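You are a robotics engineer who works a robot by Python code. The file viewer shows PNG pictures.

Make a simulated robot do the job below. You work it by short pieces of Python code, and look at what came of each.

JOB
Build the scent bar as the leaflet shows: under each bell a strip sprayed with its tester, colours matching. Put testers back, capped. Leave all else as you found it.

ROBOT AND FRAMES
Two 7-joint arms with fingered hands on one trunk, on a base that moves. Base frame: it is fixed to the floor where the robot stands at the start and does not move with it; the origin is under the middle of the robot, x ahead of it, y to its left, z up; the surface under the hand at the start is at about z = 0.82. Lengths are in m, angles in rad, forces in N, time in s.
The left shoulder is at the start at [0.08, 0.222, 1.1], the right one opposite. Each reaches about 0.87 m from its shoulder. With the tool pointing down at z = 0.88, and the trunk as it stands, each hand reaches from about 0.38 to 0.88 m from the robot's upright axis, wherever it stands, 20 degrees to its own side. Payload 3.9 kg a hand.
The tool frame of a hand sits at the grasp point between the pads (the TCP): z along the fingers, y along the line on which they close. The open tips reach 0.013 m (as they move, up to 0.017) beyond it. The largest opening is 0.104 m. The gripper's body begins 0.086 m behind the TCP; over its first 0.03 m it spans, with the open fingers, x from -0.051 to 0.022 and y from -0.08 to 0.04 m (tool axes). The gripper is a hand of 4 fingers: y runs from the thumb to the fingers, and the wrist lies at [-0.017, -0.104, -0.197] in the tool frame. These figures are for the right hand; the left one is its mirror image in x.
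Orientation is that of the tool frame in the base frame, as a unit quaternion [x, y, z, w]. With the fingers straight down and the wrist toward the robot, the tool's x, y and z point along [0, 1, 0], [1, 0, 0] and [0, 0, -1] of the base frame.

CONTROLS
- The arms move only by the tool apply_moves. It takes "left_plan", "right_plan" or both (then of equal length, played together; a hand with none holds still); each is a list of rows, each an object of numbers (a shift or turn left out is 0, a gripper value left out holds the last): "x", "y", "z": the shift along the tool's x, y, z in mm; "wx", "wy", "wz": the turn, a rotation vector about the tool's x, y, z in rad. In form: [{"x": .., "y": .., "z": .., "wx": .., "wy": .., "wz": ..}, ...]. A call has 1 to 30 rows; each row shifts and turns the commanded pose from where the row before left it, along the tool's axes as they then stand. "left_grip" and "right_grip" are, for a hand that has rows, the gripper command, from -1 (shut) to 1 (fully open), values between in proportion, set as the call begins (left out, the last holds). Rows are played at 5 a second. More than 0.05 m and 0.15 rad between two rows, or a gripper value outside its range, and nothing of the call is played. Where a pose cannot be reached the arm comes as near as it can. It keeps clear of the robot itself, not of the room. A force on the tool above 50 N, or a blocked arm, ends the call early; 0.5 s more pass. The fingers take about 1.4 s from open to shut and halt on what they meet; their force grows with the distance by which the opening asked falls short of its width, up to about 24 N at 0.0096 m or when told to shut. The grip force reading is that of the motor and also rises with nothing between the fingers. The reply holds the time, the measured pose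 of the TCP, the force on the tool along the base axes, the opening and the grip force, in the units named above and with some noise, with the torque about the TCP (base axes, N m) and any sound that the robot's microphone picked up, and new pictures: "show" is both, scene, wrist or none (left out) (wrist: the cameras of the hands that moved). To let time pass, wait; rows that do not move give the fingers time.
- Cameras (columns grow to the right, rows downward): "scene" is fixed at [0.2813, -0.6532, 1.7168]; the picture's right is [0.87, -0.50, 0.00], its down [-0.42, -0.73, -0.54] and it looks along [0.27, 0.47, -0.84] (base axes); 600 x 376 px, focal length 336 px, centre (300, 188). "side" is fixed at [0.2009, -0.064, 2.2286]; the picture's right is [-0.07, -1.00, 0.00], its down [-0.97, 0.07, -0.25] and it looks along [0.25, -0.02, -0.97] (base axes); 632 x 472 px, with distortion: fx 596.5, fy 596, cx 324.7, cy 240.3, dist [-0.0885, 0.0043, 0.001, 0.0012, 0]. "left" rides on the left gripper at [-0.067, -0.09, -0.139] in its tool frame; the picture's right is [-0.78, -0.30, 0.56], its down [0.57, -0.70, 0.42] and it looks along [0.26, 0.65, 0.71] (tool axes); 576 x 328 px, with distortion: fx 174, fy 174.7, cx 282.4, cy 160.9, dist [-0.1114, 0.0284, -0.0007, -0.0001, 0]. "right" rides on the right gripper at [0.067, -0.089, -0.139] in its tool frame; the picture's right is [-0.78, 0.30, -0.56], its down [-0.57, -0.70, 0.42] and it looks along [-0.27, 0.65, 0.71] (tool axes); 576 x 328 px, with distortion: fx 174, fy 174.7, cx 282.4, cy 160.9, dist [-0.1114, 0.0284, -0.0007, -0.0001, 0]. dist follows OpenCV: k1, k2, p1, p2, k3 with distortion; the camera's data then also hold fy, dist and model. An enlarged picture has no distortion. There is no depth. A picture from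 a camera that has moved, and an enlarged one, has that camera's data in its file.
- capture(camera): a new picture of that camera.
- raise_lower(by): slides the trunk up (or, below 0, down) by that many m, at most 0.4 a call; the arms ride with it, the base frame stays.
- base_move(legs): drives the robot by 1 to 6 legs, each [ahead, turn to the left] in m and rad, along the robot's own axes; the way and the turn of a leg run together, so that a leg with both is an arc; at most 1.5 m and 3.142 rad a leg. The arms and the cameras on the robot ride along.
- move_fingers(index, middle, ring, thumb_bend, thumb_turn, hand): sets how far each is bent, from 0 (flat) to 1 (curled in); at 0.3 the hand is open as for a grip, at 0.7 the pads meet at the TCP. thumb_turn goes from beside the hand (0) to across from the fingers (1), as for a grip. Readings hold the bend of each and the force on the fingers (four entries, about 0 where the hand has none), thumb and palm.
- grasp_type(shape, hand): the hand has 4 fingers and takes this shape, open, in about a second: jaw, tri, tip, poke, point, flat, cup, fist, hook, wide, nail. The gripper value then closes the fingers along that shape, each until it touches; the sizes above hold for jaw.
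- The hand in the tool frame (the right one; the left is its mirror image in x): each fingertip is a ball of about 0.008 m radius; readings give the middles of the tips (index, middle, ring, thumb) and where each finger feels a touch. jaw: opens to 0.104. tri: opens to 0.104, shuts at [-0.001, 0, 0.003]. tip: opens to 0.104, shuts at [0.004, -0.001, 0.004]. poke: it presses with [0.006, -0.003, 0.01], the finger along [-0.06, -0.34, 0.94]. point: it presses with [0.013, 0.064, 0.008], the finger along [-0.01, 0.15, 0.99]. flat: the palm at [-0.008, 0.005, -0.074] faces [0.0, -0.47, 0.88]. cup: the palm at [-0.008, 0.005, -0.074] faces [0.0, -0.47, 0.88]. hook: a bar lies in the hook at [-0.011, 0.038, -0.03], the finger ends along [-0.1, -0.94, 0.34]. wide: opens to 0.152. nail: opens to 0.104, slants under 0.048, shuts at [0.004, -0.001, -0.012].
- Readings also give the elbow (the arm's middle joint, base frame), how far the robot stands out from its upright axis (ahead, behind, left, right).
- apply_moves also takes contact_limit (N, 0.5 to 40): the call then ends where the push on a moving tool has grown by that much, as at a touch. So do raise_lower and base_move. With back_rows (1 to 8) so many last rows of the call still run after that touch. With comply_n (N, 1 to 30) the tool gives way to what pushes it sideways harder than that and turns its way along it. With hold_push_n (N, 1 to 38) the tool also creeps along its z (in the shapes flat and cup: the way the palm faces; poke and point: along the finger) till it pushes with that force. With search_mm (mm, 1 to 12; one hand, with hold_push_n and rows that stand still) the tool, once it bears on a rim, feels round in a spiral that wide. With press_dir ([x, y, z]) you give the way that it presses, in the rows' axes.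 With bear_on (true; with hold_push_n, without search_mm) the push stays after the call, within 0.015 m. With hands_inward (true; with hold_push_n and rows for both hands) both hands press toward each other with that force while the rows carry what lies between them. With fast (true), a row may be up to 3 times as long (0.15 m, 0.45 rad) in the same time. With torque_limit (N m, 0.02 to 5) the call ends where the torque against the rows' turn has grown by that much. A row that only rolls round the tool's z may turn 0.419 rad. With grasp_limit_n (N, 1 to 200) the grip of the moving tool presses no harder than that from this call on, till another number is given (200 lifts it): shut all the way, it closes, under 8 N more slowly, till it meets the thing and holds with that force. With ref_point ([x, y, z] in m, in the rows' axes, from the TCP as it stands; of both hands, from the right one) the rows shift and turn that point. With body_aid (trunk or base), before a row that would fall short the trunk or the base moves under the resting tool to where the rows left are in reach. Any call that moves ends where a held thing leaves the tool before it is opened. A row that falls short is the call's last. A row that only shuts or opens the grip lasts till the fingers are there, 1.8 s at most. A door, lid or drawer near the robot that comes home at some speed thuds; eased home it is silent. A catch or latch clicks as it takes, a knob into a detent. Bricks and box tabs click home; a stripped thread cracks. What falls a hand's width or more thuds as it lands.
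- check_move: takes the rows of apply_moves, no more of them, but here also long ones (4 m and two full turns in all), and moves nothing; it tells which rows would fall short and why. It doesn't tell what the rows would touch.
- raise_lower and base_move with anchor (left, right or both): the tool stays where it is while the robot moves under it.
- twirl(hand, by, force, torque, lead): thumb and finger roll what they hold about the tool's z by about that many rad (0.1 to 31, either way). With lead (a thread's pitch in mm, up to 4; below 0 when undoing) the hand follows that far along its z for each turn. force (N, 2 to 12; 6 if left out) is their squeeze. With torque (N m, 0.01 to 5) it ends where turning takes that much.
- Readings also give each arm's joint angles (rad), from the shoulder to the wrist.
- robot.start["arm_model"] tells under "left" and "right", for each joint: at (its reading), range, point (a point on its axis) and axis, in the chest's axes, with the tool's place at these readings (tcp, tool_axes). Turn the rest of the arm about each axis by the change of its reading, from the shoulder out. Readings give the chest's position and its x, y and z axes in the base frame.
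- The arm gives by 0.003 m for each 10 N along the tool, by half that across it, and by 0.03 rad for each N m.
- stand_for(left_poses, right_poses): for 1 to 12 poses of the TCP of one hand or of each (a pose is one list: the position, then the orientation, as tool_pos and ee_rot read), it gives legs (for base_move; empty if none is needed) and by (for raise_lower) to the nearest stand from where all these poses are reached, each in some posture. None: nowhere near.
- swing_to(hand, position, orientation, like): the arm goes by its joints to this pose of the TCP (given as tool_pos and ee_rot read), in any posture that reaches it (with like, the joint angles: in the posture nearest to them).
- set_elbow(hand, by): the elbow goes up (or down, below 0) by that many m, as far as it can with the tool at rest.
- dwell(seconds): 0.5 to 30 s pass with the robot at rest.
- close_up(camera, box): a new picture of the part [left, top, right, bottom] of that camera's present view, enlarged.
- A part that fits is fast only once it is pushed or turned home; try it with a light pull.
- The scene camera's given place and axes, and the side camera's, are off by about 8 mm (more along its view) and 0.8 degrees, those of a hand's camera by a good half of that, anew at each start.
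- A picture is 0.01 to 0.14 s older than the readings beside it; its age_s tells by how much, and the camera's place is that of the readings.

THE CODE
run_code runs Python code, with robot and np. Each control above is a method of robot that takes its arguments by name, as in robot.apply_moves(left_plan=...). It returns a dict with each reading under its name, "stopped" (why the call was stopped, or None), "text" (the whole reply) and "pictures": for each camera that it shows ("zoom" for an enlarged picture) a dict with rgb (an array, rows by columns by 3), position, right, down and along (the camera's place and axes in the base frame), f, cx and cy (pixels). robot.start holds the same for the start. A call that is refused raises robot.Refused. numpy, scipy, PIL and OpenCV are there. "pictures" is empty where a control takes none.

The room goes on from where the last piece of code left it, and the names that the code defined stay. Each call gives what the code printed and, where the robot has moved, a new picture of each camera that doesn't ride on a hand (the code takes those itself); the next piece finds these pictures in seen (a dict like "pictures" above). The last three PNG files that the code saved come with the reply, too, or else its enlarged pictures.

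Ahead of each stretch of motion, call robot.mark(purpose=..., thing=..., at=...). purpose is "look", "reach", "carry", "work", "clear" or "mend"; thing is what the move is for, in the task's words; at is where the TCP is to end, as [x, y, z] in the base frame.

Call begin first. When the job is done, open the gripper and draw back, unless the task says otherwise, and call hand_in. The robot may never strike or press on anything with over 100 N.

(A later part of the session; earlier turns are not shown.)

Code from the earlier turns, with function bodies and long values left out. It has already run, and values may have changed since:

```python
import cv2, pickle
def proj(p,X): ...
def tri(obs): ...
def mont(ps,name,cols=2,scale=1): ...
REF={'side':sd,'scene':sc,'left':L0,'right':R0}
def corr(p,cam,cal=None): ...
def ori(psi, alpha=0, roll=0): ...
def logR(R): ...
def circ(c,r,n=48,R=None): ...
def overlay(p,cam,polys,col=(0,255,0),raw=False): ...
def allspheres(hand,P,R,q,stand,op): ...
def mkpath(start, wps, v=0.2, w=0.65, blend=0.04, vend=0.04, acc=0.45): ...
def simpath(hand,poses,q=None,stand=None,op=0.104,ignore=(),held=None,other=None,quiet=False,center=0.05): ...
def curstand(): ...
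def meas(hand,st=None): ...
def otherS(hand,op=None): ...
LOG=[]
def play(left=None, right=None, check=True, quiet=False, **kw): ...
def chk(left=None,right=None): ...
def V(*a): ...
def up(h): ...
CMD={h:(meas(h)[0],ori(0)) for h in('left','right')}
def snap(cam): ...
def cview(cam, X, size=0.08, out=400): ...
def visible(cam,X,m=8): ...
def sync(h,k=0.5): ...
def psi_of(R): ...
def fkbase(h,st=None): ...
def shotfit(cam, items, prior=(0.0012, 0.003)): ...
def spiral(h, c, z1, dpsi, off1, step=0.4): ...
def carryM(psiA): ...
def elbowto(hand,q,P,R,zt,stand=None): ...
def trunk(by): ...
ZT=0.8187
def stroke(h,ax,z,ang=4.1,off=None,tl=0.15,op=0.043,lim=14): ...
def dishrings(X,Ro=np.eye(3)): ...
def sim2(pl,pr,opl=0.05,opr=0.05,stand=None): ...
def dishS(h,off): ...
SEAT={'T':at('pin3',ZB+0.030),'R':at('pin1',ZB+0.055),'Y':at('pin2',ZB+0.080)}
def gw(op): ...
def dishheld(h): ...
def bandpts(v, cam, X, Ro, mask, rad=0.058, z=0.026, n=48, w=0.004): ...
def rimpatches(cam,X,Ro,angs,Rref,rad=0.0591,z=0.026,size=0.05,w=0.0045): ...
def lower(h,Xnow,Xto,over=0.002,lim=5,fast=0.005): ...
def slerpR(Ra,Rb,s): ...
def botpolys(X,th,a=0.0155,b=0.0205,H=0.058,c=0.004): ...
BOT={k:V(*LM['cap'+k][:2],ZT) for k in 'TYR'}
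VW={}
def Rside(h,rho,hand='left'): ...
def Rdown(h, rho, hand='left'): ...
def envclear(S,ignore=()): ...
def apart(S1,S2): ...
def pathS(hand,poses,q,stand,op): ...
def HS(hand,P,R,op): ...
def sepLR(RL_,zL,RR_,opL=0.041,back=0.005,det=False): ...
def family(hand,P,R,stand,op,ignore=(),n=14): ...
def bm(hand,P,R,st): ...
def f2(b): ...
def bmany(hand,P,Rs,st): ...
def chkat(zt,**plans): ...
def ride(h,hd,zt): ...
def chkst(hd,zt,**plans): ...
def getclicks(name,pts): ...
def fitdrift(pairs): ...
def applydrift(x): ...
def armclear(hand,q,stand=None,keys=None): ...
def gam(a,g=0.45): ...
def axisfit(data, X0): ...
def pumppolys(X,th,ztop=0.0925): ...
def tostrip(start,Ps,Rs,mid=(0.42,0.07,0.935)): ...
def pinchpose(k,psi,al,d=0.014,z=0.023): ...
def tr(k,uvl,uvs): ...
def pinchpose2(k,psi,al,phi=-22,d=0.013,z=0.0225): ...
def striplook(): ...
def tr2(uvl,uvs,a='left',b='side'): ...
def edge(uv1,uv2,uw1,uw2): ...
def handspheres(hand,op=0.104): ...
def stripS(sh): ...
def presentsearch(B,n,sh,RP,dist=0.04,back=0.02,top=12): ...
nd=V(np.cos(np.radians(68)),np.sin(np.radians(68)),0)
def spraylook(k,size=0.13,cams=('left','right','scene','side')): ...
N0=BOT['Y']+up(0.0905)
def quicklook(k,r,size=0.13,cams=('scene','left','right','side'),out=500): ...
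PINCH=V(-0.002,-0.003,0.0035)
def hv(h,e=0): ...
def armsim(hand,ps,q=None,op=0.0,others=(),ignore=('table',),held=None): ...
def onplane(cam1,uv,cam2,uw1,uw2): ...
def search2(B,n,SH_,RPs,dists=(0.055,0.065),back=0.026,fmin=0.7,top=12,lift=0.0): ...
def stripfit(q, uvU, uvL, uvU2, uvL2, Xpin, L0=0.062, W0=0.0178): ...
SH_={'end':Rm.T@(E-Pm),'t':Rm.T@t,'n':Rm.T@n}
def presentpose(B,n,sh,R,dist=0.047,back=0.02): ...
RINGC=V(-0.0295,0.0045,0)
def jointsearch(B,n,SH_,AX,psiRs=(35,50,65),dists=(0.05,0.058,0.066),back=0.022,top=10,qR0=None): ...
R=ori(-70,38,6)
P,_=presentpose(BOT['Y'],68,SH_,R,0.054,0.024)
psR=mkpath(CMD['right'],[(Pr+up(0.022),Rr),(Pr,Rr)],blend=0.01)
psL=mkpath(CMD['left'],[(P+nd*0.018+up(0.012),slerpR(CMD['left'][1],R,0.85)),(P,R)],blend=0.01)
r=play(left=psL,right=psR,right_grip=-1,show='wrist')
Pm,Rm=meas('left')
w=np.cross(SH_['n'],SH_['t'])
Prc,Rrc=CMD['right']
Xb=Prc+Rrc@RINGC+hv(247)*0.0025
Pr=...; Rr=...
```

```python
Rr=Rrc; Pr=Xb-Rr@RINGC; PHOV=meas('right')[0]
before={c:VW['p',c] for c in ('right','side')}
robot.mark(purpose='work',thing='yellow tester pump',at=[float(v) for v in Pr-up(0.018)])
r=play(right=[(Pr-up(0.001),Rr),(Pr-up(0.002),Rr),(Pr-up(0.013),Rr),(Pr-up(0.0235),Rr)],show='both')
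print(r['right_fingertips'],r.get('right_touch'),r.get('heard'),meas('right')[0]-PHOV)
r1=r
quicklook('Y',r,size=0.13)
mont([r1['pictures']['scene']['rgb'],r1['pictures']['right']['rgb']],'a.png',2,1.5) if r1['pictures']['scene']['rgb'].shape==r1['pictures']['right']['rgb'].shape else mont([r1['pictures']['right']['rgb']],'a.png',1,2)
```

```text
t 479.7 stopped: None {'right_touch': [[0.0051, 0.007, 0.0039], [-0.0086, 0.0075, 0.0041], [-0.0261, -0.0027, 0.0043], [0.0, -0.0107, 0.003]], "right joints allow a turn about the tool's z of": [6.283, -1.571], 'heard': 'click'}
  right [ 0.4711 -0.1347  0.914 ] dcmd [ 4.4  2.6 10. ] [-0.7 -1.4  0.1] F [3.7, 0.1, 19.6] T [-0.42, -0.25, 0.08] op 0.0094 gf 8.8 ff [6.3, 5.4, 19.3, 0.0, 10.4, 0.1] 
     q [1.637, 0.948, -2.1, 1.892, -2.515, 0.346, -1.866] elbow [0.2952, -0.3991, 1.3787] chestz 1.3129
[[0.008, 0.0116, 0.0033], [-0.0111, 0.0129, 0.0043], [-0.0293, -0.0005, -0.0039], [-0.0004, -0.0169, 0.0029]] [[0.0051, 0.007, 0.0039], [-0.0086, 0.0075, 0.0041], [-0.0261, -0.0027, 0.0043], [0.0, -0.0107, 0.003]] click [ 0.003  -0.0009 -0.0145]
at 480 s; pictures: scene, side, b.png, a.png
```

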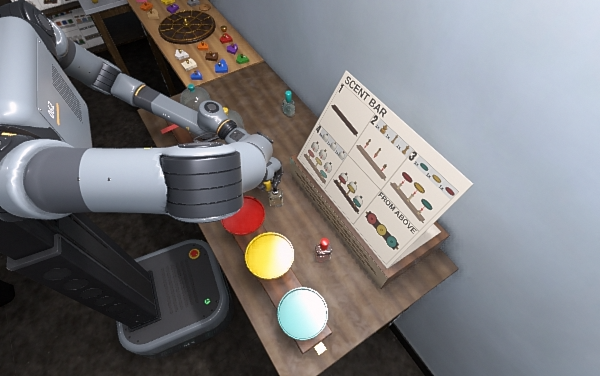

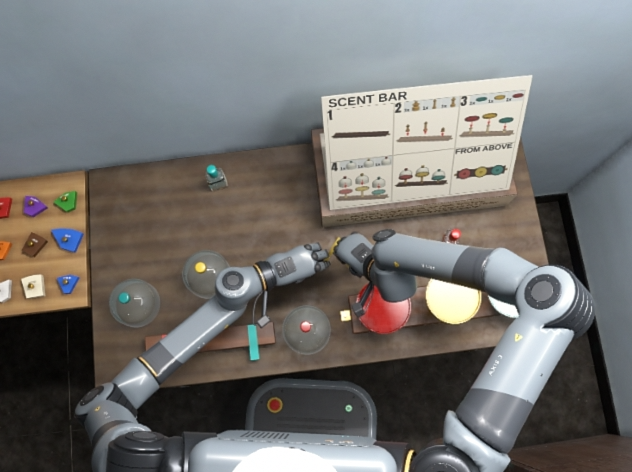

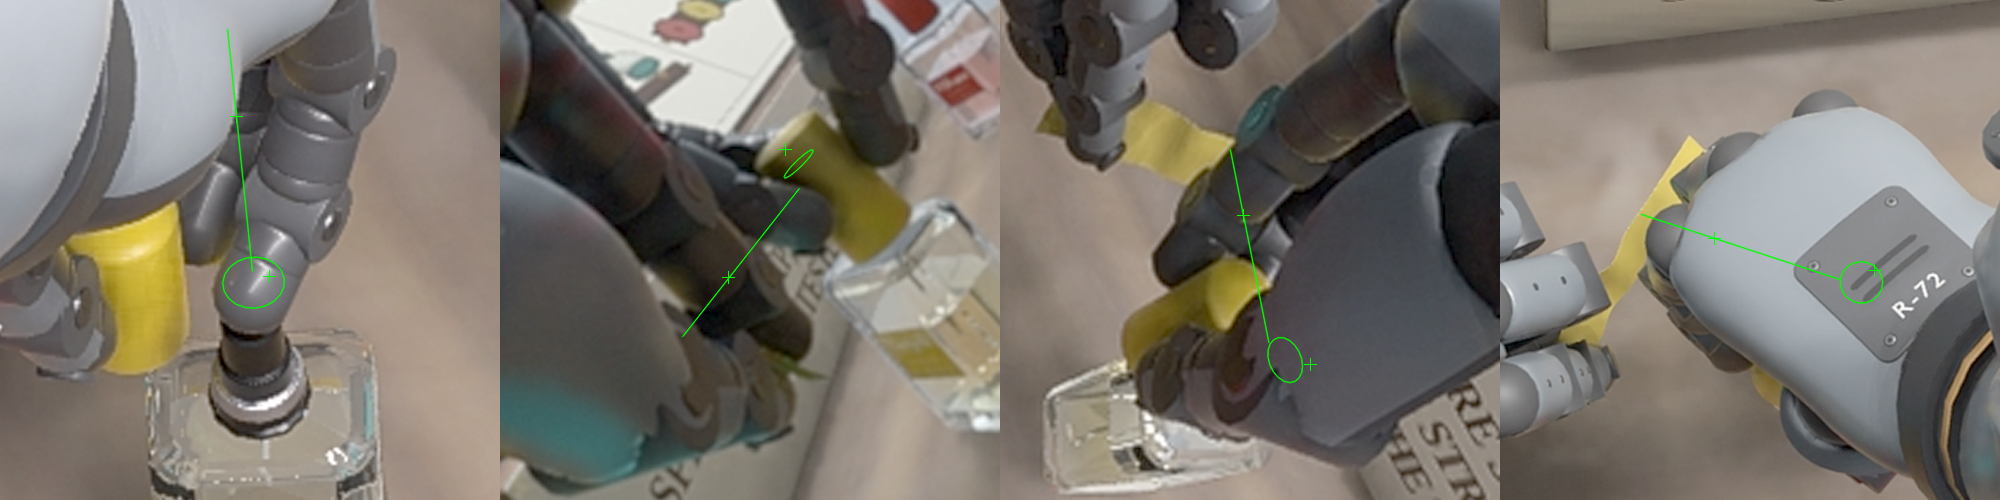

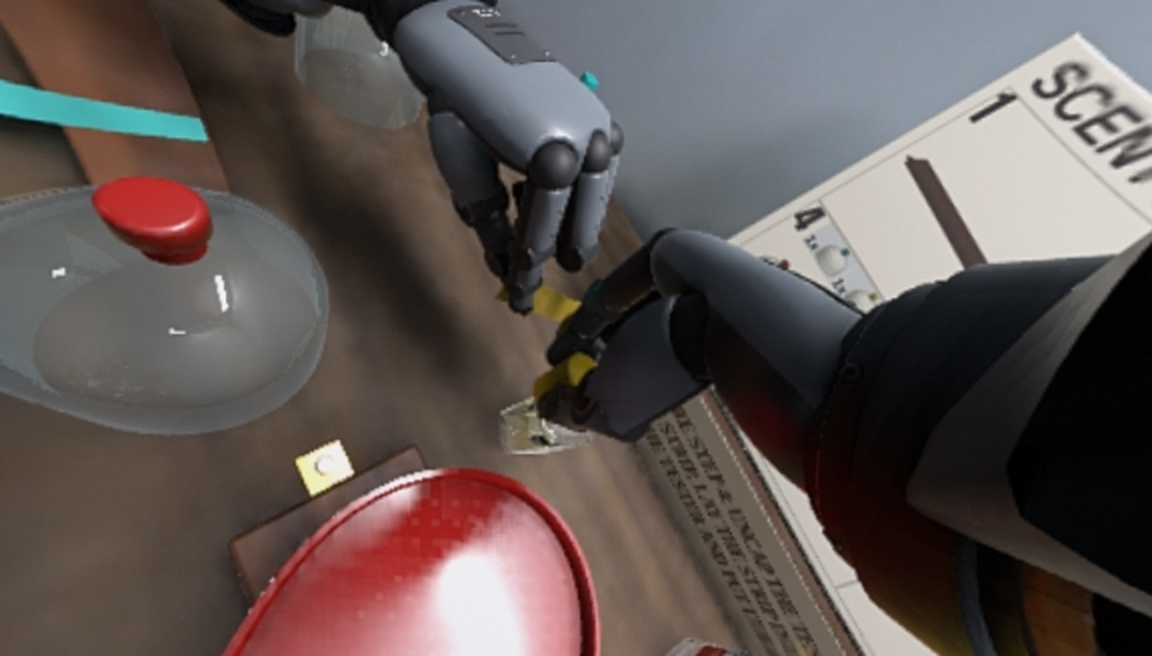

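```python
a=before['side']['rgb']; b=VW['p','side']['rgb']
for uv in [(188,150),(165,190),(140,225),(120,270),(95,320)]:
    print(uv,a[uv[1]-2:uv[1]+3,uv[0]-2:uv[0]+3].mean((0,1)).round(),b[uv[1]-2:uv[1]+3,uv[0]-2:uv[0]+3].mean((0,1)).round())
print('table',a[100:120,100:140].mean((0,1)).round(),b[100:120,100:140].mean((0,1)).round())
Xs=Pm+Rm@(SH_['end']-SH_['t']*0.03)
mont([cv2.resize(a[110:360,20:270],(600,600),interpolation=cv2.INTER_CUBIC),cv2.resize(b[110:360,20:270],(600,600),interpolation=cv2.INTER_CUBIC),gam(cview('right',Xs,0.06,600)['rgb'],0.8)],'b.png',3,1)
```

```text
(188, 150) [225. 196.  76.] [222. 193.  75.]
(165, 190) [209. 180.  70.] [197. 169.  66.]
(140, 225) [184. 157.  58.] [164. 140.  51.]
(120, 270) [141. 117.  40.] [145. 122.  44.]
(95, 320) [143. 122.  47.] [150. 127.  50.]
table [118. 103.  92.] [117. 102.  91.]
at 480 s; pictures: b.png
```

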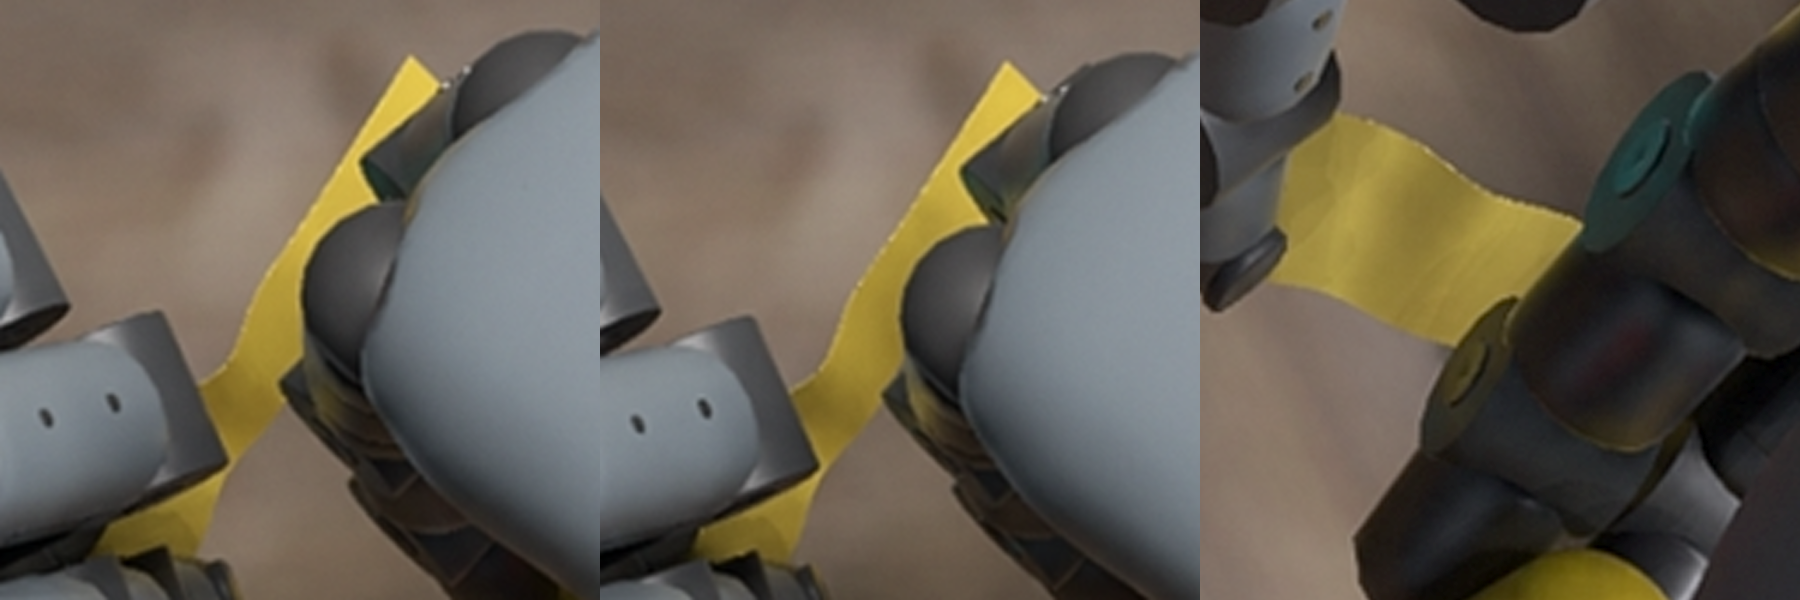

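```python
r=play(right=[(Pr-up(0.016),Rr),(Pr-up(0.008),Rr),(Prc,Rr)],show='wrist')
print(r.get('heard'))
quicklook('Y',r,size=0.13)
b=VW['p','side']['rgb']
for uv in [(188,150),(165,190),(140,225),(120,270),(95,320)]:
    print(uv,a[uv[1]-2:uv[1]+3,uv[0]-2:uv[0]+3].mean((0,1)).round(),b[uv[1]-2:uv[1]+3,uv[0]-2:uv[0]+3].mean((0,1)).round())
a2=before['right']['rgb']; b2=VW['p','right']['rgb']
mont([cv2.resize(x,(450,450),interpolation=cv2.INTER_CUBIC) for x in (a[110:360,20:270],b[110:360,20:270],a2[40:240,60:260],b2[40:240,60:260])],'a.png',4,1)
```

```text
t 480.7 stopped: None {'right_touch': [[0.0056, 0.0077, 0.0038], [-0.0087, 0.0083, 0.0045], None, [-0.0003, -0.0098, 0.0032]], "right joints allow a turn about the tool's z of": [6.283, -1.571]}
  right [ 0.4672 -0.1346  0.9279] dcmd [-0.5  0.4  0.4] [-0.2 -0.4 -0. ] F [-0.8, -0.6, -0.4] T [0.04, -0.02, 0.01] op 0.0089 gf 8.6 ff [6.0, 5.1, 0.0, 0.1, 10.1, 0.0] 
     q [1.703, 0.956, -2.138, 1.916, -2.449, 0.325, -1.876] elbow [0.2922, -0.3967, 1.3964] chestz 1.3118
None
(188, 150) [225. 196.  76.] [225. 196.  75.]
(165, 190) [209. 180.  70.] [208. 180.  70.]
(140, 225) [184. 157.  58.] [178. 151.  55.]
(120, 270) [141. 117.  40.] [136. 112.  39.]
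(95, 320) [143. 122.  47.] [140. 118.  44.]
at 481 s; pictures: scene, side, b.png, a.png
```

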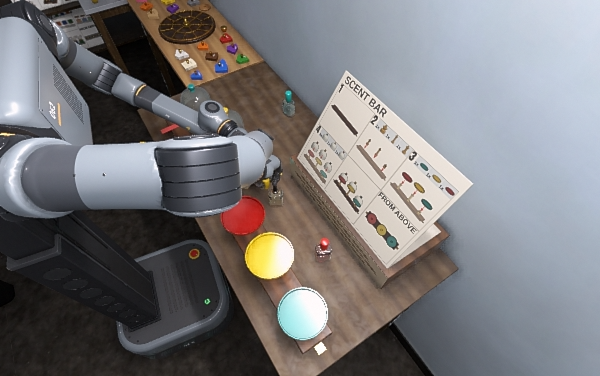

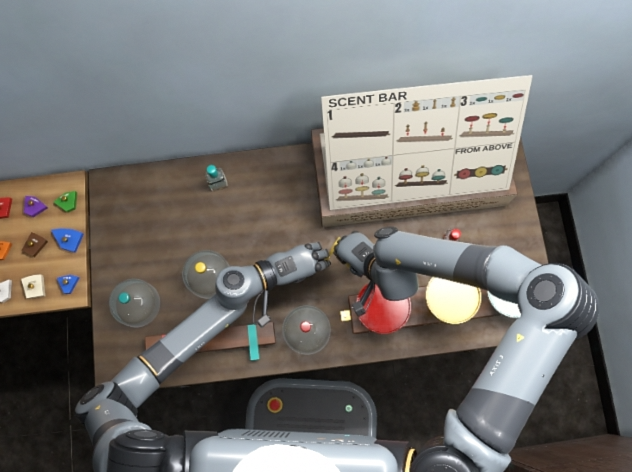

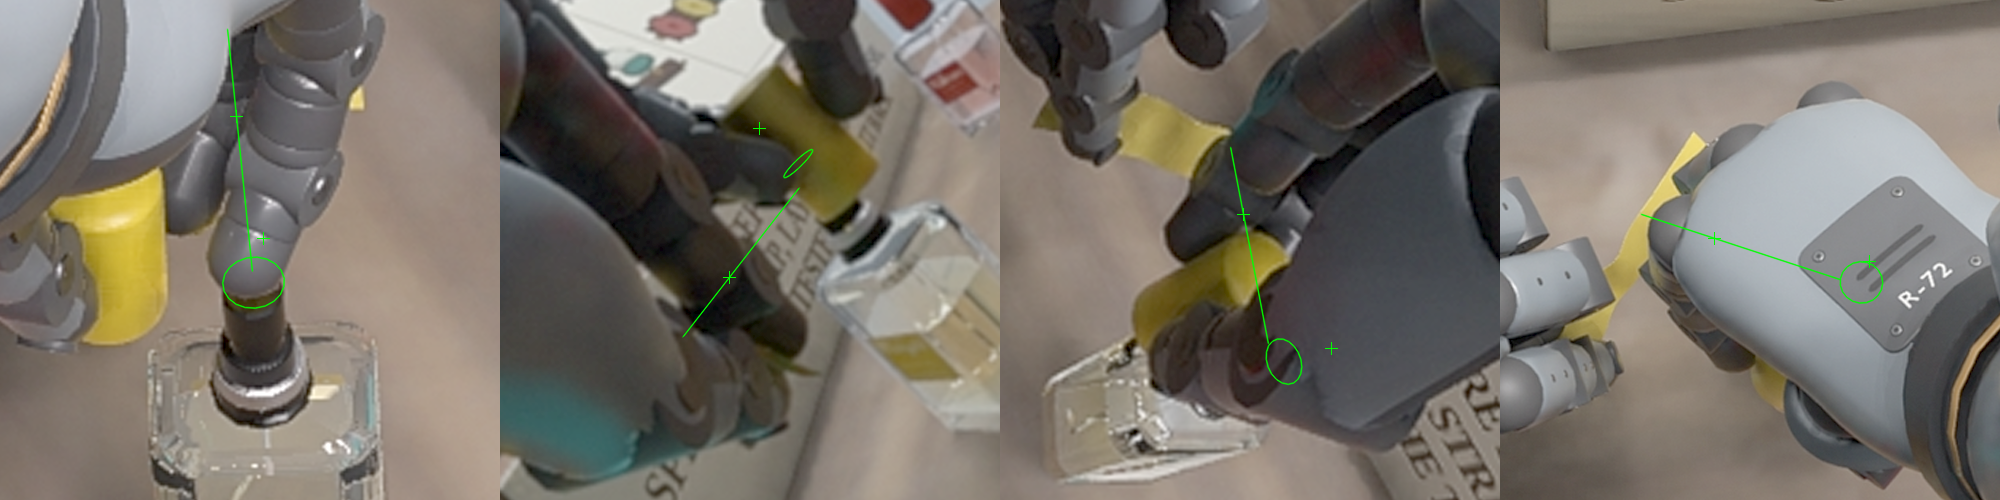

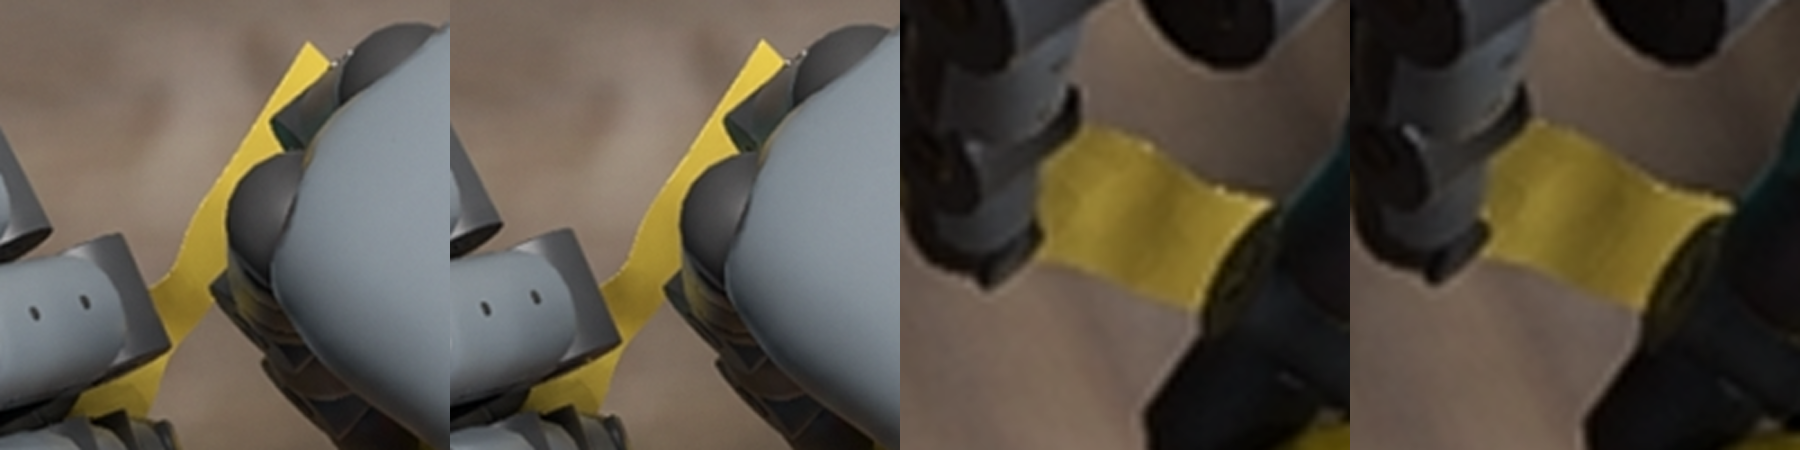

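```python
import os,glob
print(os.getcwd(),len(glob.glob('*.png')),sorted(glob.glob('*.png'),key=os.path.getmtime)[-10:])
print(len(LOG), type(LOG[-1]))
for i in range(len(LOG)-9,len(LOG)):
    e=LOG[i]
    if isinstance(e,dict): print(i,e.get('t'),list(e.get('pictures',{}).keys()) if 'pictures' in e else None, e.get('heard'))
snap('side');snap('scene')
mont([gam(cview('side',V(0.55,0.02,ZT),0.3,800)['rgb'],0.8),gam(cview('scene',V(0.56,0.03,ZT+0.03),0.3,800)['rgb'],0.8)],'b.png',2,1)
```

```text
/workdir/runs/start0 3 ['c.png', 'b.png', 'a.png']
150 <class 'dict'>
141 469.9 None click
142 470.9 None None
143 472.6 None None
144 473.8 None None
145 474.7 None None
146 476.5 None None
147 478.5 None None
148 479.7 None click
149 480.7 None None
at 481 s; pictures: b.png
```

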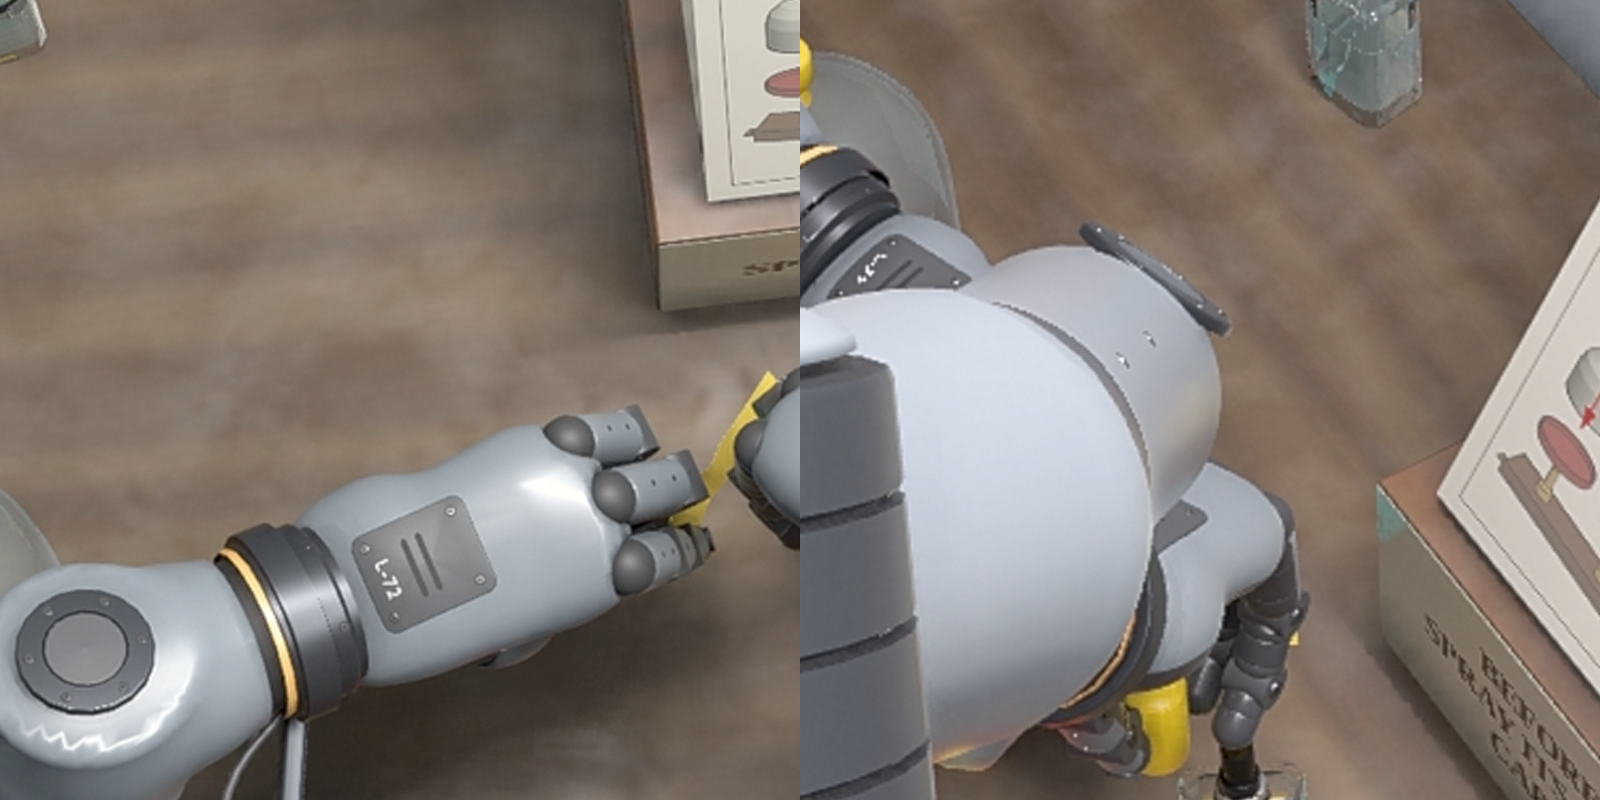

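```python
Pl,Rl=CMD['left']; Pm,Rm=meas('left')
SH_['end']=SH_['end']+Rm.T@V(0.002,0.004,0)
Rr=CMD['right'][1]; Pr=Xb-Rr@RINGC
S_=HS('right',Pr,Rr,0.012); RSa=(np.vstack([S_[0],S_[0]-up(0.016)]),np.r_[S_[1],S_[1]])
SS=stripS(SH_); res=[]
for psi in range(-110,-59,5):
    for al in (25,30,35,40):
        for ro in (-10,0,10,20):
            R=ori(psi,al,ro); f=abs((R@SH_['n'])@nd)
            if f<0.62: continue
            for dist in (0.036,0.04):
                P,_=presentpose(BOT['Y'],68,SH_,R,dist,0.018)
                S=HS('left',P,R,0.0); S=(np.vstack([S[0],P+SS[0]@R.T]),np.r_[S[1],SS[1]]); a=apart(S,RSa)
                if a<0.002: continue
                we,wo,m,err,q=armsim('left',mkpath(CMD['left'],[(P,R)]))
                res.append((min(a,0.008)+min(we[0],0.018)+0.02*f-0.5*(dist-0.036),psi,al,ro,dist,round(float(f),2),round(float(a),3),round(float(we[0]),3),we[1],P,R))
res.sort(key=lambda o:-o[0])
for o in res[:8]: print(o[1:9],np.round(o[-2]-Pl,3))
```

```text
(-80, 40, 20, 0.036, 0.83, 0.006, 0.02, 'bellY') [-0.008 -0.011 -0.007]
(-75, 40, 20, 0.04, 0.87, 0.008, 0.016, 'bellR') [-0.009 -0.01  -0.007]
(-80, 40, 20, 0.04, 0.83, 0.009, 0.017, 'bellY') [-0.006 -0.007 -0.007]
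(-75, 40, 10, 0.04, 0.84, 0.006, 0.026, 'bellY') [-0.009 -0.01  -0.003]
(-70, 40, 10, 0.04, 0.88, 0.005, 0.028, 'bellR') [-0.012 -0.013 -0.003]
(-70, 40, 10, 0.036, 0.88, 0.003, 0.028, 'bellR') [-0.013 -0.017 -0.003]
(-65, 40, 10, 0.04, 0.9, 0.004, 0.019, 'knobR') [-0.014 -0.016 -0.003]
(-75, 40, 10, 0.036, 0.84, 0.003, 0.028, 'bellY') [-0.011 -0.014 -0.003]
at 481 s; pictures: none, as the robot has not moved
```

```python
R=ori(-78,40,16); P,_=presentpose(BOT['Y'],68,SH_,R,0.037,0.018)
sync('left',0.6)
robot.mark(purpose='carry',thing='yellow strip',at=[float(v) for v in P])
r=play(left=mkpath(CMD['left'],[(P,R)],v=0.06),show='wrist')
print(r['right_fingertips'],r['left_fingertips'])
quicklook('Y',r,size=0.11)
```

```text
t 481.6 stopped: None {'right_touch': [[0.0053, 0.008, 0.0038], [-0.0094, 0.0089, 0.0038], None, [-0.0005, -0.0096, 0.0033]], "left joints allow a turn about the tool's z of": [4.712, -1.571]}
  left [ 0.4704 -0.0877  0.9015] dcmd [ 0.7  2.3 -0.6] [-0.1 -0.2 -0.1] F [0.0, -0.4, 0.8] T [0.0, 0.0, -0.02] op 0.0 gf 3.1 ff [0.0, 0.0, 0.0, 0.0, 0.1, 0.0] 
     q [0.141, 0.55, -0.792, 1.524, -0.911, 0.482, 0.998] elbow [0.1701, 0.3354, 1.0608] chestz 1.312
[[0.008, 0.0116, 0.0033], [-0.0111, 0.0138, 0.0041], [-0.0308, 0.0059, -0.0004], [-0.0007, -0.0153, 0.0026]] [[-0.0073, 0.0012, 0.0041], [0.0114, -0.0037, -0.0519], [0.0294, -0.0057, -0.0598], [0.0029, -0.0081, 0.0035]]
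at 482 s; pictures: scene, side, b.png
```

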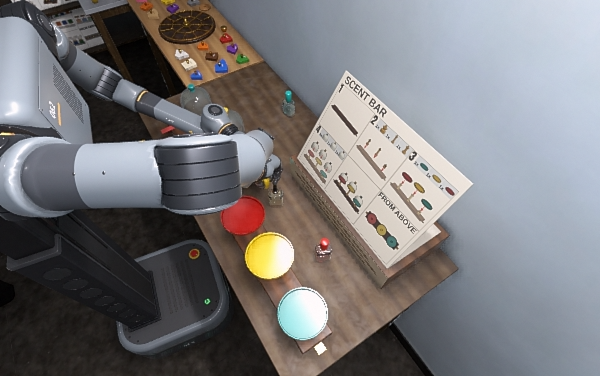

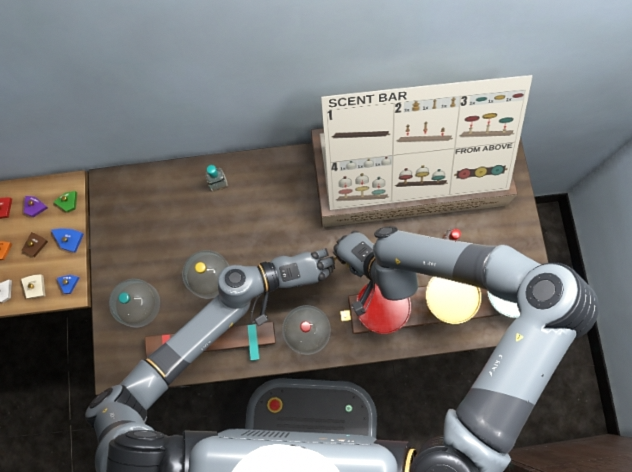

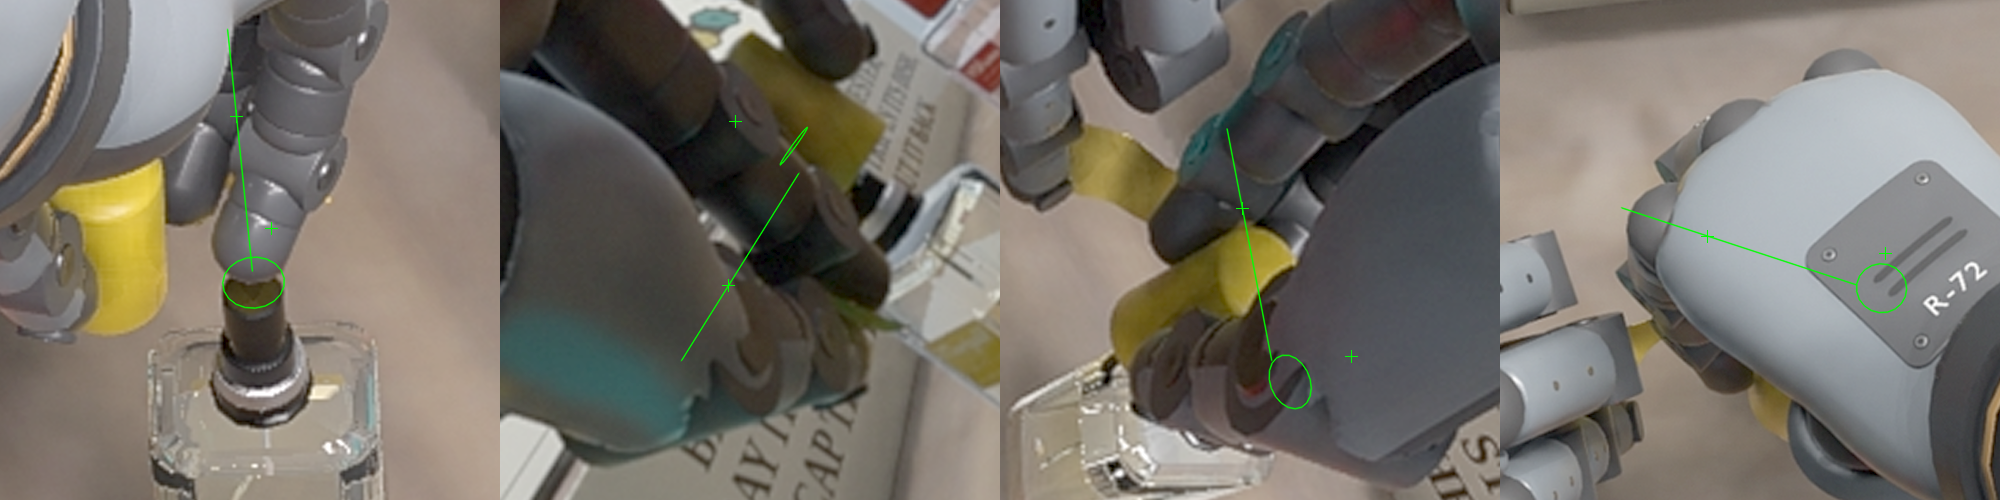

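```python
Pr=Prc+hv(247)*0.0007; Rr=CMD['right'][1]
robot.mark(purpose='work',thing='yellow tester pump',at=[float(v) for v in Pr-up(0.016)])
r=play(right=[(Pr-up(0.008),Rr),(Pr-up(0.017),Rr),(Pr-up(0.0225),Rr)],show='both')
print(r['right_fingertips'],r.get('right_touch'),r.get('heard'))
REF['right']=r['pictures']['right']; Pm,Rm=meas('left'); Xs=Pm+Rm@(SH_['end']-SH_['t']*0.03)
i1=gam(cview('right',Xs,0.1,500)['rgb'],0.7); i2=gam(cview('scene',N0+nd*0.02,0.1,500)['rgb'],0.7)
r=play(right=[(Pr-up(0.015),Rr),(Pr-up(0.006),Rr),(Pr+up(0.003),Rr)])
mont([i1,i2],'b.png',2,1)
```

```text
t 482.8 stopped: None {'right_touch': [[0.0048, 0.0084, 0.0031], [-0.0086, 0.0085, 0.0036], [-0.0296, -0.0009, 0.0042], [-0.001, -0.0099, 0.0027]], "right joints allow a turn about the tool's z of": [6.283, -1.571], 'heard': 'click'}
  right [ 0.4708 -0.1327  0.9133] dcmd [3.4 2.9 8.3] [-0.6 -1.2  0.3] F [2.8, 1.9, 17.1] T [-0.42, -0.26, 0.1] op 0.0089 gf 9.2 ff [6.0, 5.1, 17.7, 0.1, 10.1, 0.1] 
     q [1.637, 0.942, -2.098, 1.887, -2.503, 0.347, -1.871] elbow [0.2954, -0.3937, 1.382] chestz 1.3116
[[0.008, 0.0116, 0.0033], [-0.0111, 0.0138, 0.0041], [-0.0299, 0.0027, -0.0032], [-0.0007, -0.0153, 0.0026]] [[0.0048, 0.0084, 0.0031], [-0.0086, 0.0085, 0.0036], [-0.0296, -0.0009, 0.0042], [-0.001, -0.0099, 0.0027]] click
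t 483.9 stopped: None {'right_touch': [[0.0051, 0.0082, 0.0045], [-0.0086, 0.0083, 0.0038], None, [-0.0007, -0.01, 0.0033]], "right joints allow a turn about the tool's z of": [6.283, -1.571]}
  right [ 0.4683 -0.1358  0.9305] dcmd [ 0.9 -0.2  0. ] [-0.1 -0.1  0.2] F [-0.3, 1.2, 0.2] T [-0.02, -0.02, 0.02] op 0.0089 gf 9.1 ff [6.1, 5.2, 0.0, 0.0, 10.1, 0.0] 
     q [1.721, 0.958, -2.152, 1.916, -2.428, 0.309, -1.888] elbow [0.2943, -0.3961, 1.4014] chestz 1.3118
at 484 s; pictures: scene, side, b.png
```

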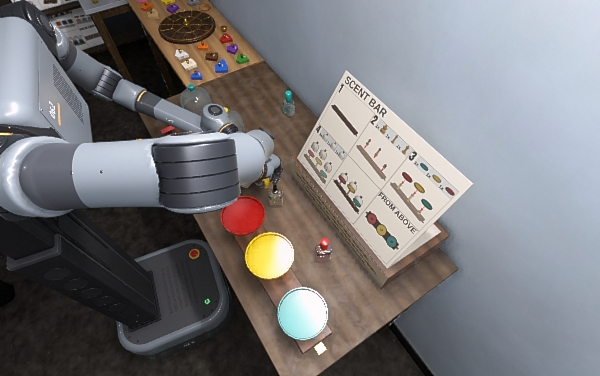

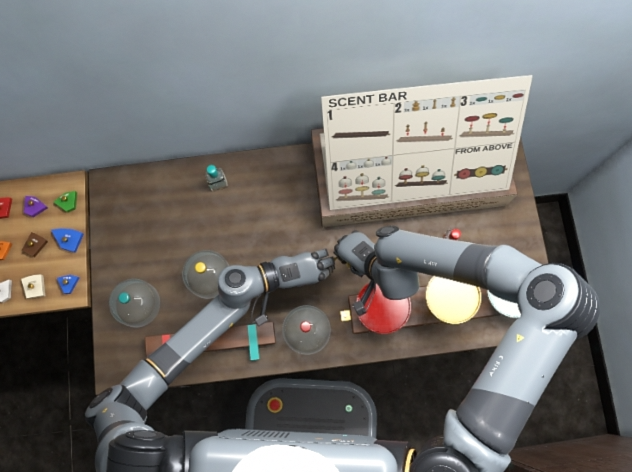

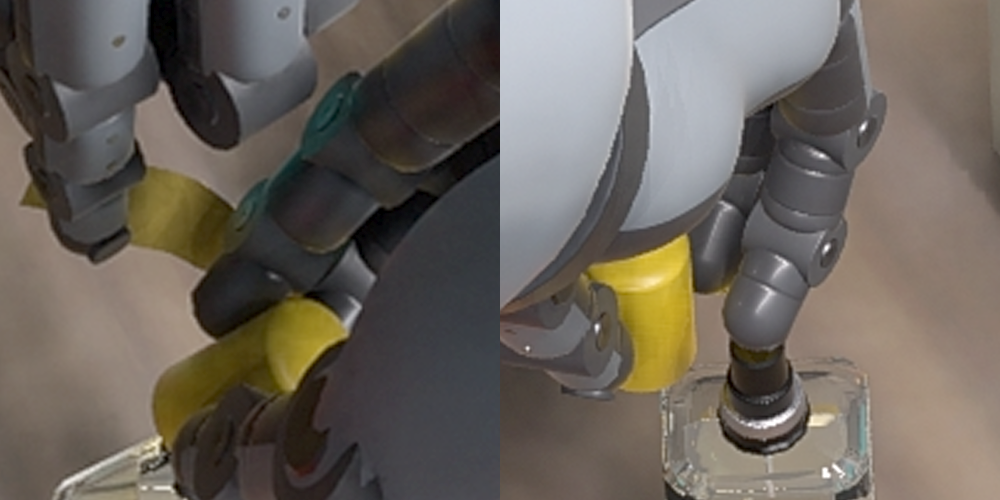

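```python
def dishclear(S,k):
    X,r=S[0],S[1]; c=SEAT[k]; rad=np.hypot(*(X[:,:2]-c[:2]).T); rim=c[2]+0.026; fl=rim-0.010
    dr=np.hypot(rad-0.059,np.maximum(X[:,2]-rim,0))-r-0.001
    df=np.where(rad<0.059,X[:,2]-fl-r,9)
    return min(dr.min(),df.min())
def laysearch(k,sh,psis=range(-120,-39,10),top=8,h0=0.012):
    out=[]; fl=SEAT[k][2]+0.016
    for psi in psis:
        for al in range(10,66,5):
            for ro in range(-50,31,5):
                R=ori(psi,al,ro); t=R@sh['t']; nz=abs((R@sh['n'])[2])
                if not -0.3<t[2]<0.05: continue
                th=t.copy(); th[2]=0; th/=np.linalg.norm(th)
                for h in (h0,h0+0.003,h0+0.006,h0+0.01):
                    Xp=V(SEAT[k][0],SEAT[k][1],fl+h)-th*0.025; P=Xp-R@PINCH
                    S=HS('left',P,R,0.012); d=dishclear(S,k); e,kk=envclear(S,('dish'+k,'postL','postM','postS'))
                    if d>0.0 and e>0.012: out.append((nz-25*(h-h0),psi,al,ro,h,round(float(nz),2),round(float(t[2]),2),round(float(d),3),round(float(e),3),kk,P,R)); break
    out.sort(key=lambda o:-o[0]); res=[]; st=curstand()
    for o in out[:150]:
        b=bm('left',o[-2],o[-1],st)
        if b and b[0]>0.15:
            S=allspheres('left',o[-2],o[-1],b[1],st,0.012); e=envclear(S,('dish'+k,'postL','postM','postS'))
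            if e[0]>0.015:
                res.append(o); print(o[1:10],'m %.2f arm %.3f %s'%(b[0],*e),np.round(o[-2],3))
                if len(res)>=top: break
    return res
res=laysearch('Y',SH_)
```

```text
(-100, 40, -40, 0.018000000000000002, 0.86, -0.29, 0.001, 0.037, 'dishR') m 0.53 arm 0.028 dishR [ 0.373 -0.328  0.954]
(-90, 40, -40, 0.018000000000000002, 0.86, -0.29, 0.001, 0.034, 'dishR') m 0.62 arm 0.020 dishR [ 0.369 -0.329  0.954]
(-60, 40, -40, 0.018000000000000002, 0.86, -0.29, 0.001, 0.034, 'dishR') m 0.45 arm 0.018 dishR [ 0.358 -0.335  0.954]
(-50, 40, -40, 0.018000000000000002, 0.86, -0.29, 0.001, 0.034, 'dishR') m 0.32 arm 0.034 dishR [ 0.356 -0.338  0.954]
(-40, 40, -40, 0.018000000000000002, 0.86, -0.29, 0.001, 0.038, 'dishR') m 0.45 arm 0.038 dishR [ 0.354 -0.342  0.954]
(-80, 40, -40, 0.018000000000000002, 0.86, -0.29, 0.001, 0.034, 'dishR') m 0.70 arm 0.034 dishR [ 0.365 -0.33   0.954]
(-70, 40, -40, 0.018000000000000002, 0.86, -0.29, 0.001, 0.034, 'dishR') m 0.55 arm 0.034 dishR [ 0.361 -0.332  0.954]
(-110, 35, -30, 0.015, 0.76, -0.28, 0.001, 0.043, 'dishR') m 0.39 arm 0.026 capY [ 0.376 -0.329  0.952]
at 484 s; pictures: none, as the robot has not moved
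```

```python
def laypose(k,sh,R,h):
    t=R@sh['t']; t[2]=0; t/=np.linalg.norm(t)
    return V(SEAT[k][0],SEAT[k][1],SEAT[k][2]+0.016+h)-t*0.025-R@PINCH,R
Ry=ori(-80,36,-32); Py,_=laypose('Y',SH_,Ry,0.016); print(Ry@SH_['t'],Ry@SH_['n'],dishclear(HS('left',Py,Ry,0.012),'Y'))
sync('left',0.6); sync('right',0.6)
Pr,Rr=CMD['right']; Pl,Rl=CMD['left']
PARK=(V(0.485,-0.51,1.0),ori(36,0,0))
psR=mkpath(CMD['right'],[(Pr+V(-0.002,-0.008,0.045),Rr),(V(0.475,-0.25,1.0),Rr),PARK])
psL=[CMD['left']]*0+mkpath(CMD['left'],[(Pl+V(0.002,0.018,0.02),Rl),(Pl+V(-0.012,0.01,0.075),slerpR(Rl,Ry,0.25)),(V(0.41,-0.2,1.0),slerpR(Rl,Ry,0.8)),(Py+up(0.03),Ry)],v=0.16)
print(len(psL),len(psR)); sim2(psL,psR,0.0,0.012)
o=simpath('left',psL+[(Py,Ry)],op=0.0,center=0,held=stripS(SH_),ignore=('dishY','postL')); o=simpath('right',psR,op=0.012,center=0)
chk(left=psL,right=psR)
```

```text
[ 0.546  -0.789  -0.2817] [-0.3406 -0.5162  0.7858] 0.0014168986492691582
13 13
arms apart 0.020 at row 0
left rows 14 ikerr 0.000 margin 0.58 self 0.050 dq 0.20 elbowz 1.07 [(19, 'dishR', 13, 'arm'), (22, 'bellY', 0, 'arm'), (29, 'capY', 0, 'held'), (30, 'knobR', 13, 'arm'), (32, 'botY', 0, 'held')] q [ 0.64  0.18 -1.27  1.24 -0.78  0.24  1.98]
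right rows 13 ikerr 0.044 margin 0.03 self 0.133 dq 0.47 elbowz 1.41 [(20, 'capY', 0, 'hand')] q [ 1.73  1.34 -2.54  1.24 -2.83 -0.76 -1.76]
check: right hand would fall short: row 5, 6, 7, 8, 9, 10, 11, 12 (row 5: joint 3 at its end (1 is at the shoulder); short by 0.033 m and 0.0 rad; another posture of the arm reaches the last pose; with body_aid the robot looks for a place from which the rows are in reach)
at 484 s; pictures: scene, side
```

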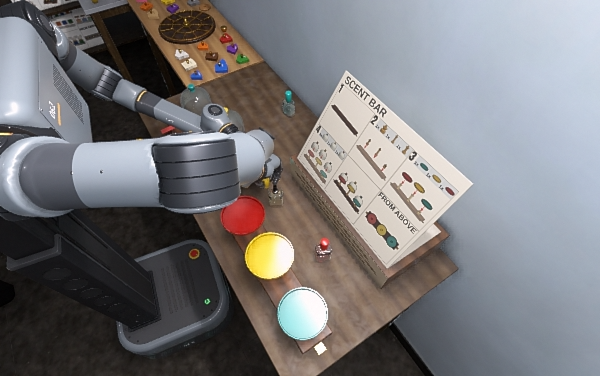

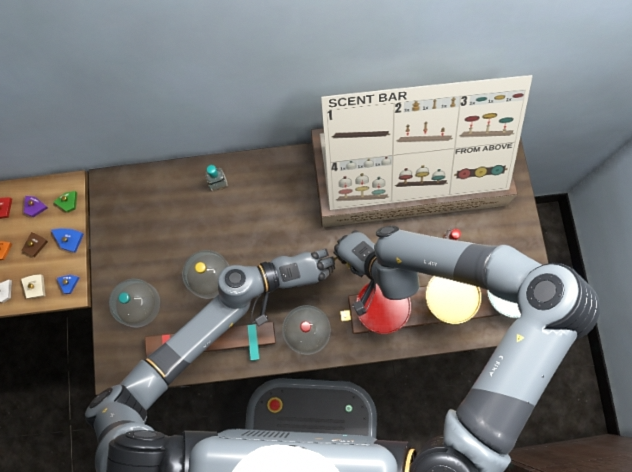

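```python
for pk in [(V(0.485,-0.51,0.99),ori(-25,0,0)),(V(0.50,-0.52,0.985),ori(-40,0,0))]:
    psR=mkpath(CMD['right'],[(Pr+V(-0.002,-0.008,0.04),Rr),(V(0.485,-0.25,0.985),ori(10,0,0)),pk])
    o=simpath('right',psR,op=0.012,center=0)
for psi,al,ro in [(-80,36,-32),(-95,36,-32),(-80,32,-26),(-65,36,-32),(-105,34,-30)]:
    Ry=ori(psi,al,ro); Py,_=laypose('Y',SH_,Ry,0.016)
    psL=mkpath(CMD['left'],[(Pl+V(0.002,0.018,0.02),Rl),(Pl+V(-0.012,0.01,0.075),slerpR(Rl,Ry,0.25)),(V(0.41,-0.2,1.0),slerpR(Rl,Ry,0.8)),(Py+up(0.03),Ry)],v=0.16)
    print(psi,al,ro,np.round(Ry@SH_['n'],2),end=' '); sim2(psL,psR,0.0,0.012)
    o=simpath('left',psL+[(Py,Ry)],op=0.0,center=0,held=stripS(SH_),ignore=('dishY','postL'))
```

```text
right rows 13 ikerr 0.000 margin 0.03 self 0.138 dq 0.10 elbowz 1.42 [(21, 'capY', 0, 'hand')] q [ 1.91  1.57 -2.54  1.65 -1.87  0.35 -2.11]
right rows 14 ikerr 0.000 margin 0.12 self 0.137 dq 0.10 elbowz 1.42 [(20, 'capY', 0, 'hand')] q [ 1.84  1.48 -2.44  1.6  -1.98  0.53 -1.73]
-80 36 -32 [-0.34 -0.52  0.79] arms apart 0.020 at row 0
left rows 14 ikerr 0.000 margin 0.58 self 0.050 dq 0.20 elbowz 1.07 [(19, 'dishR', 13, 'arm'), (22, 'bellY', 0, 'arm'), (29, 'capY', 0, 'held'), (30, 'knobR', 13, 'arm'), (32, 'botY', 0, 'held')] q [ 0.64  0.18 -1.27  1.24 -0.78  0.24  1.98]
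-95 36 -32 [-0.46 -0.41  0.79] arms apart 0.020 at row 0
left rows 14 ikerr 0.000 margin 0.50 self 0.046 dq 0.21 elbowz 1.07 [(22, 'bellY', 0, 'arm'), (29, 'capY', 0, 'held'), (31, 'dishR', 13, 'arm'), (32, 'botY', 0, 'held')] q [ 0.77  0.1  -1.25  0.99 -0.7   0.62  1.89]
-80 32 -26 [-0.43 -0.56  0.71] arms apart 0.020 at row 0
left rows 14 ikerr 0.000 margin 0.62 self 0.064 dq 0.21 elbowz 1.07 [(22, 'bellY', 0, 'arm'), (29, 'capY', 0, 'held'), (32, 'botY', 0, 'held')] q [ 0.78  0.22 -1.37  1.27 -0.86  0.18  2.11]
-65 36 -32 [-0.2  -0.59  0.79] arms apart 0.020 at row 0
left rows 14 ikerr 0.000 margin 0.60 self 0.048 dq 0.20 elbowz 1.07 [(20, 'dishR', 13, 'arm'), (21, 'knobR', 13, 'arm'), (22, 'bellY', 0, 'arm'), (29, 'capY', 0, 'held'), (33, 'botY', 0, 'held')] q [ 0.56  0.2  -1.33  1.39 -0.83 -0.13  2.04]
-105 34 -30 [-0.56 -0.33  0.76] arms apart 0.020 at row 0
left rows 14 ikerr 0.000 margin 0.39 self 0.041 dq 0.21 elbowz 1.07 [(22, 'bellY', 0, 'arm'), (23, 'capY', 13, 'arm'), (32, 'botY', 0, 'held')] q [ 0.89 -0.01 -1.27  0.74 -0.66  0.87  1.81]
at 484 s; pictures: none, as the robot has not moved
```

```python
Ry=ori(-88,33,-27); Py,_=laypose('Y',SH_,Ry,0.016)
PARK=(V(0.50,-0.52,0.985),ori(-40,0,0))
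psR=mkpath(CMD['right'],[(Pr+V(-0.002,-0.008,0.04),Rr),(V(0.485,-0.25,0.985),ori(10,0,0)),PARK])
psL=mkpath(CMD['left'],[(Pl+V(0.002,0.018,0.02),Rl),(Pl+V(-0.012,0.01,0.075),slerpR(Rl,Ry,0.25)),(V(0.41,-0.2,1.0),slerpR(Rl,Ry,0.8)),(Py+up(0.028),Ry)],v=0.15)
sim2(psL,psR,0.0,0.012); o=simpath('left',psL+[(Py,Ry)],op=0.0,center=0,held=stripS(SH_),ignore=('dishY','postL'))
robot.mark(purpose='carry',thing='yellow strip',at=[float(v) for v in Py])
r=play(left=psL,right=psR,show='wrist')
print(r['left_fingertips'])
def laylook(k,r=None,size=0.16,cams=('side','right','left','scene'),model=True):
    ims=[]; Pm,Rm=meas('left'); w=np.cross(SH_['n'],SH_['t'])
    pol=np.array([Pm+Rm@(SH_['end']-SH_['t']*d+w*b) for d,b in((0.045,-0.009),(0,-0.009),(0,0.009),(0.045,0.009))])
    for cam in cams:
        if r is not None and cam in r['pictures']: REF[cam]=r['pictures'][cam]
        else: snap(cam)
        if not visible(cam,SEAT[k]+up(0.03)): continue
        v=cview(cam,SEAT[k]+up(0.03),size,500); VW['p',cam]=v; w_=dict(v); w_['rgb']=gam(v['rgb'],0.8)
        ims.append(overlay(w_,cam,([pol] if model else [])+[circ(SEAT[k]+up(0.016),0.05,40)]))
    mont(ims,'b.png',4,1)
laylook('Y',r)
```

```text
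arms apart 0.020 at row 0
left rows 15 ikerr 0.000 margin 0.57 self 0.056 dq 0.19 elbowz 1.07 [(22, 'bellY', 0, 'arm'), (28, 'capY', 0, 'held'), (32, 'botY', 0, 'held')] q [ 0.77  0.17 -1.3   1.15 -0.81  0.41  1.99]
t 487.3 stopped: None {'right_touch': [[0.0049, 0.0076, 0.004], [-0.008, 0.0099, 0.0036], None, [-0.0011, -0.0101, 0.0026]], "left joints allow a turn about the tool's z of": [1.047, -1.745], "right joints allow a turn about the tool's z of": [2.618, -0.175]}
  left [ 0.366  -0.3295  0.9813] dcmd [-1.3  0.4  0.1] [ 0.1 -0.4 -0.1] F [-0.1, -0.3, -0.7] T [0.0, 0.0, 0.0] op 0.0 gf 3.2 ff [0.1, 0.0, 0.0, 0.0, 0.0, 0.1] 
     q [0.827, 0.215, -1.319, 1.234, -0.843, 0.367, 2.1] elbow [0.3256, 0.1892, 1.1235] chestz 1.3134
  right [ 0.4995 -0.5205  0.9869] dcmd [-0.5 -0.5  1.9] [-0.1 -0.3  0.1] F [0.1, 0.1, -0.7] T [-0.02, -0.02, 0.03] op 0.0089 gf 8.6 ff [5.8, 4.9, 0.1, 0.0, 9.7, 0.0] 
     q [1.613, 1.574, -2.129, 1.628, -2.044, 0.627, -1.803] elbow [0.1425, -0.4963, 1.4021] chestz 1.3134
[[-0.0073, 0.0012, 0.0041], [0.0114, -0.0037, -0.0519], [0.0294, -0.0057, -0.0598], [0.0029, -0.0081, 0.0035]]
at 487 s; pictures: scene, side, b.png
```

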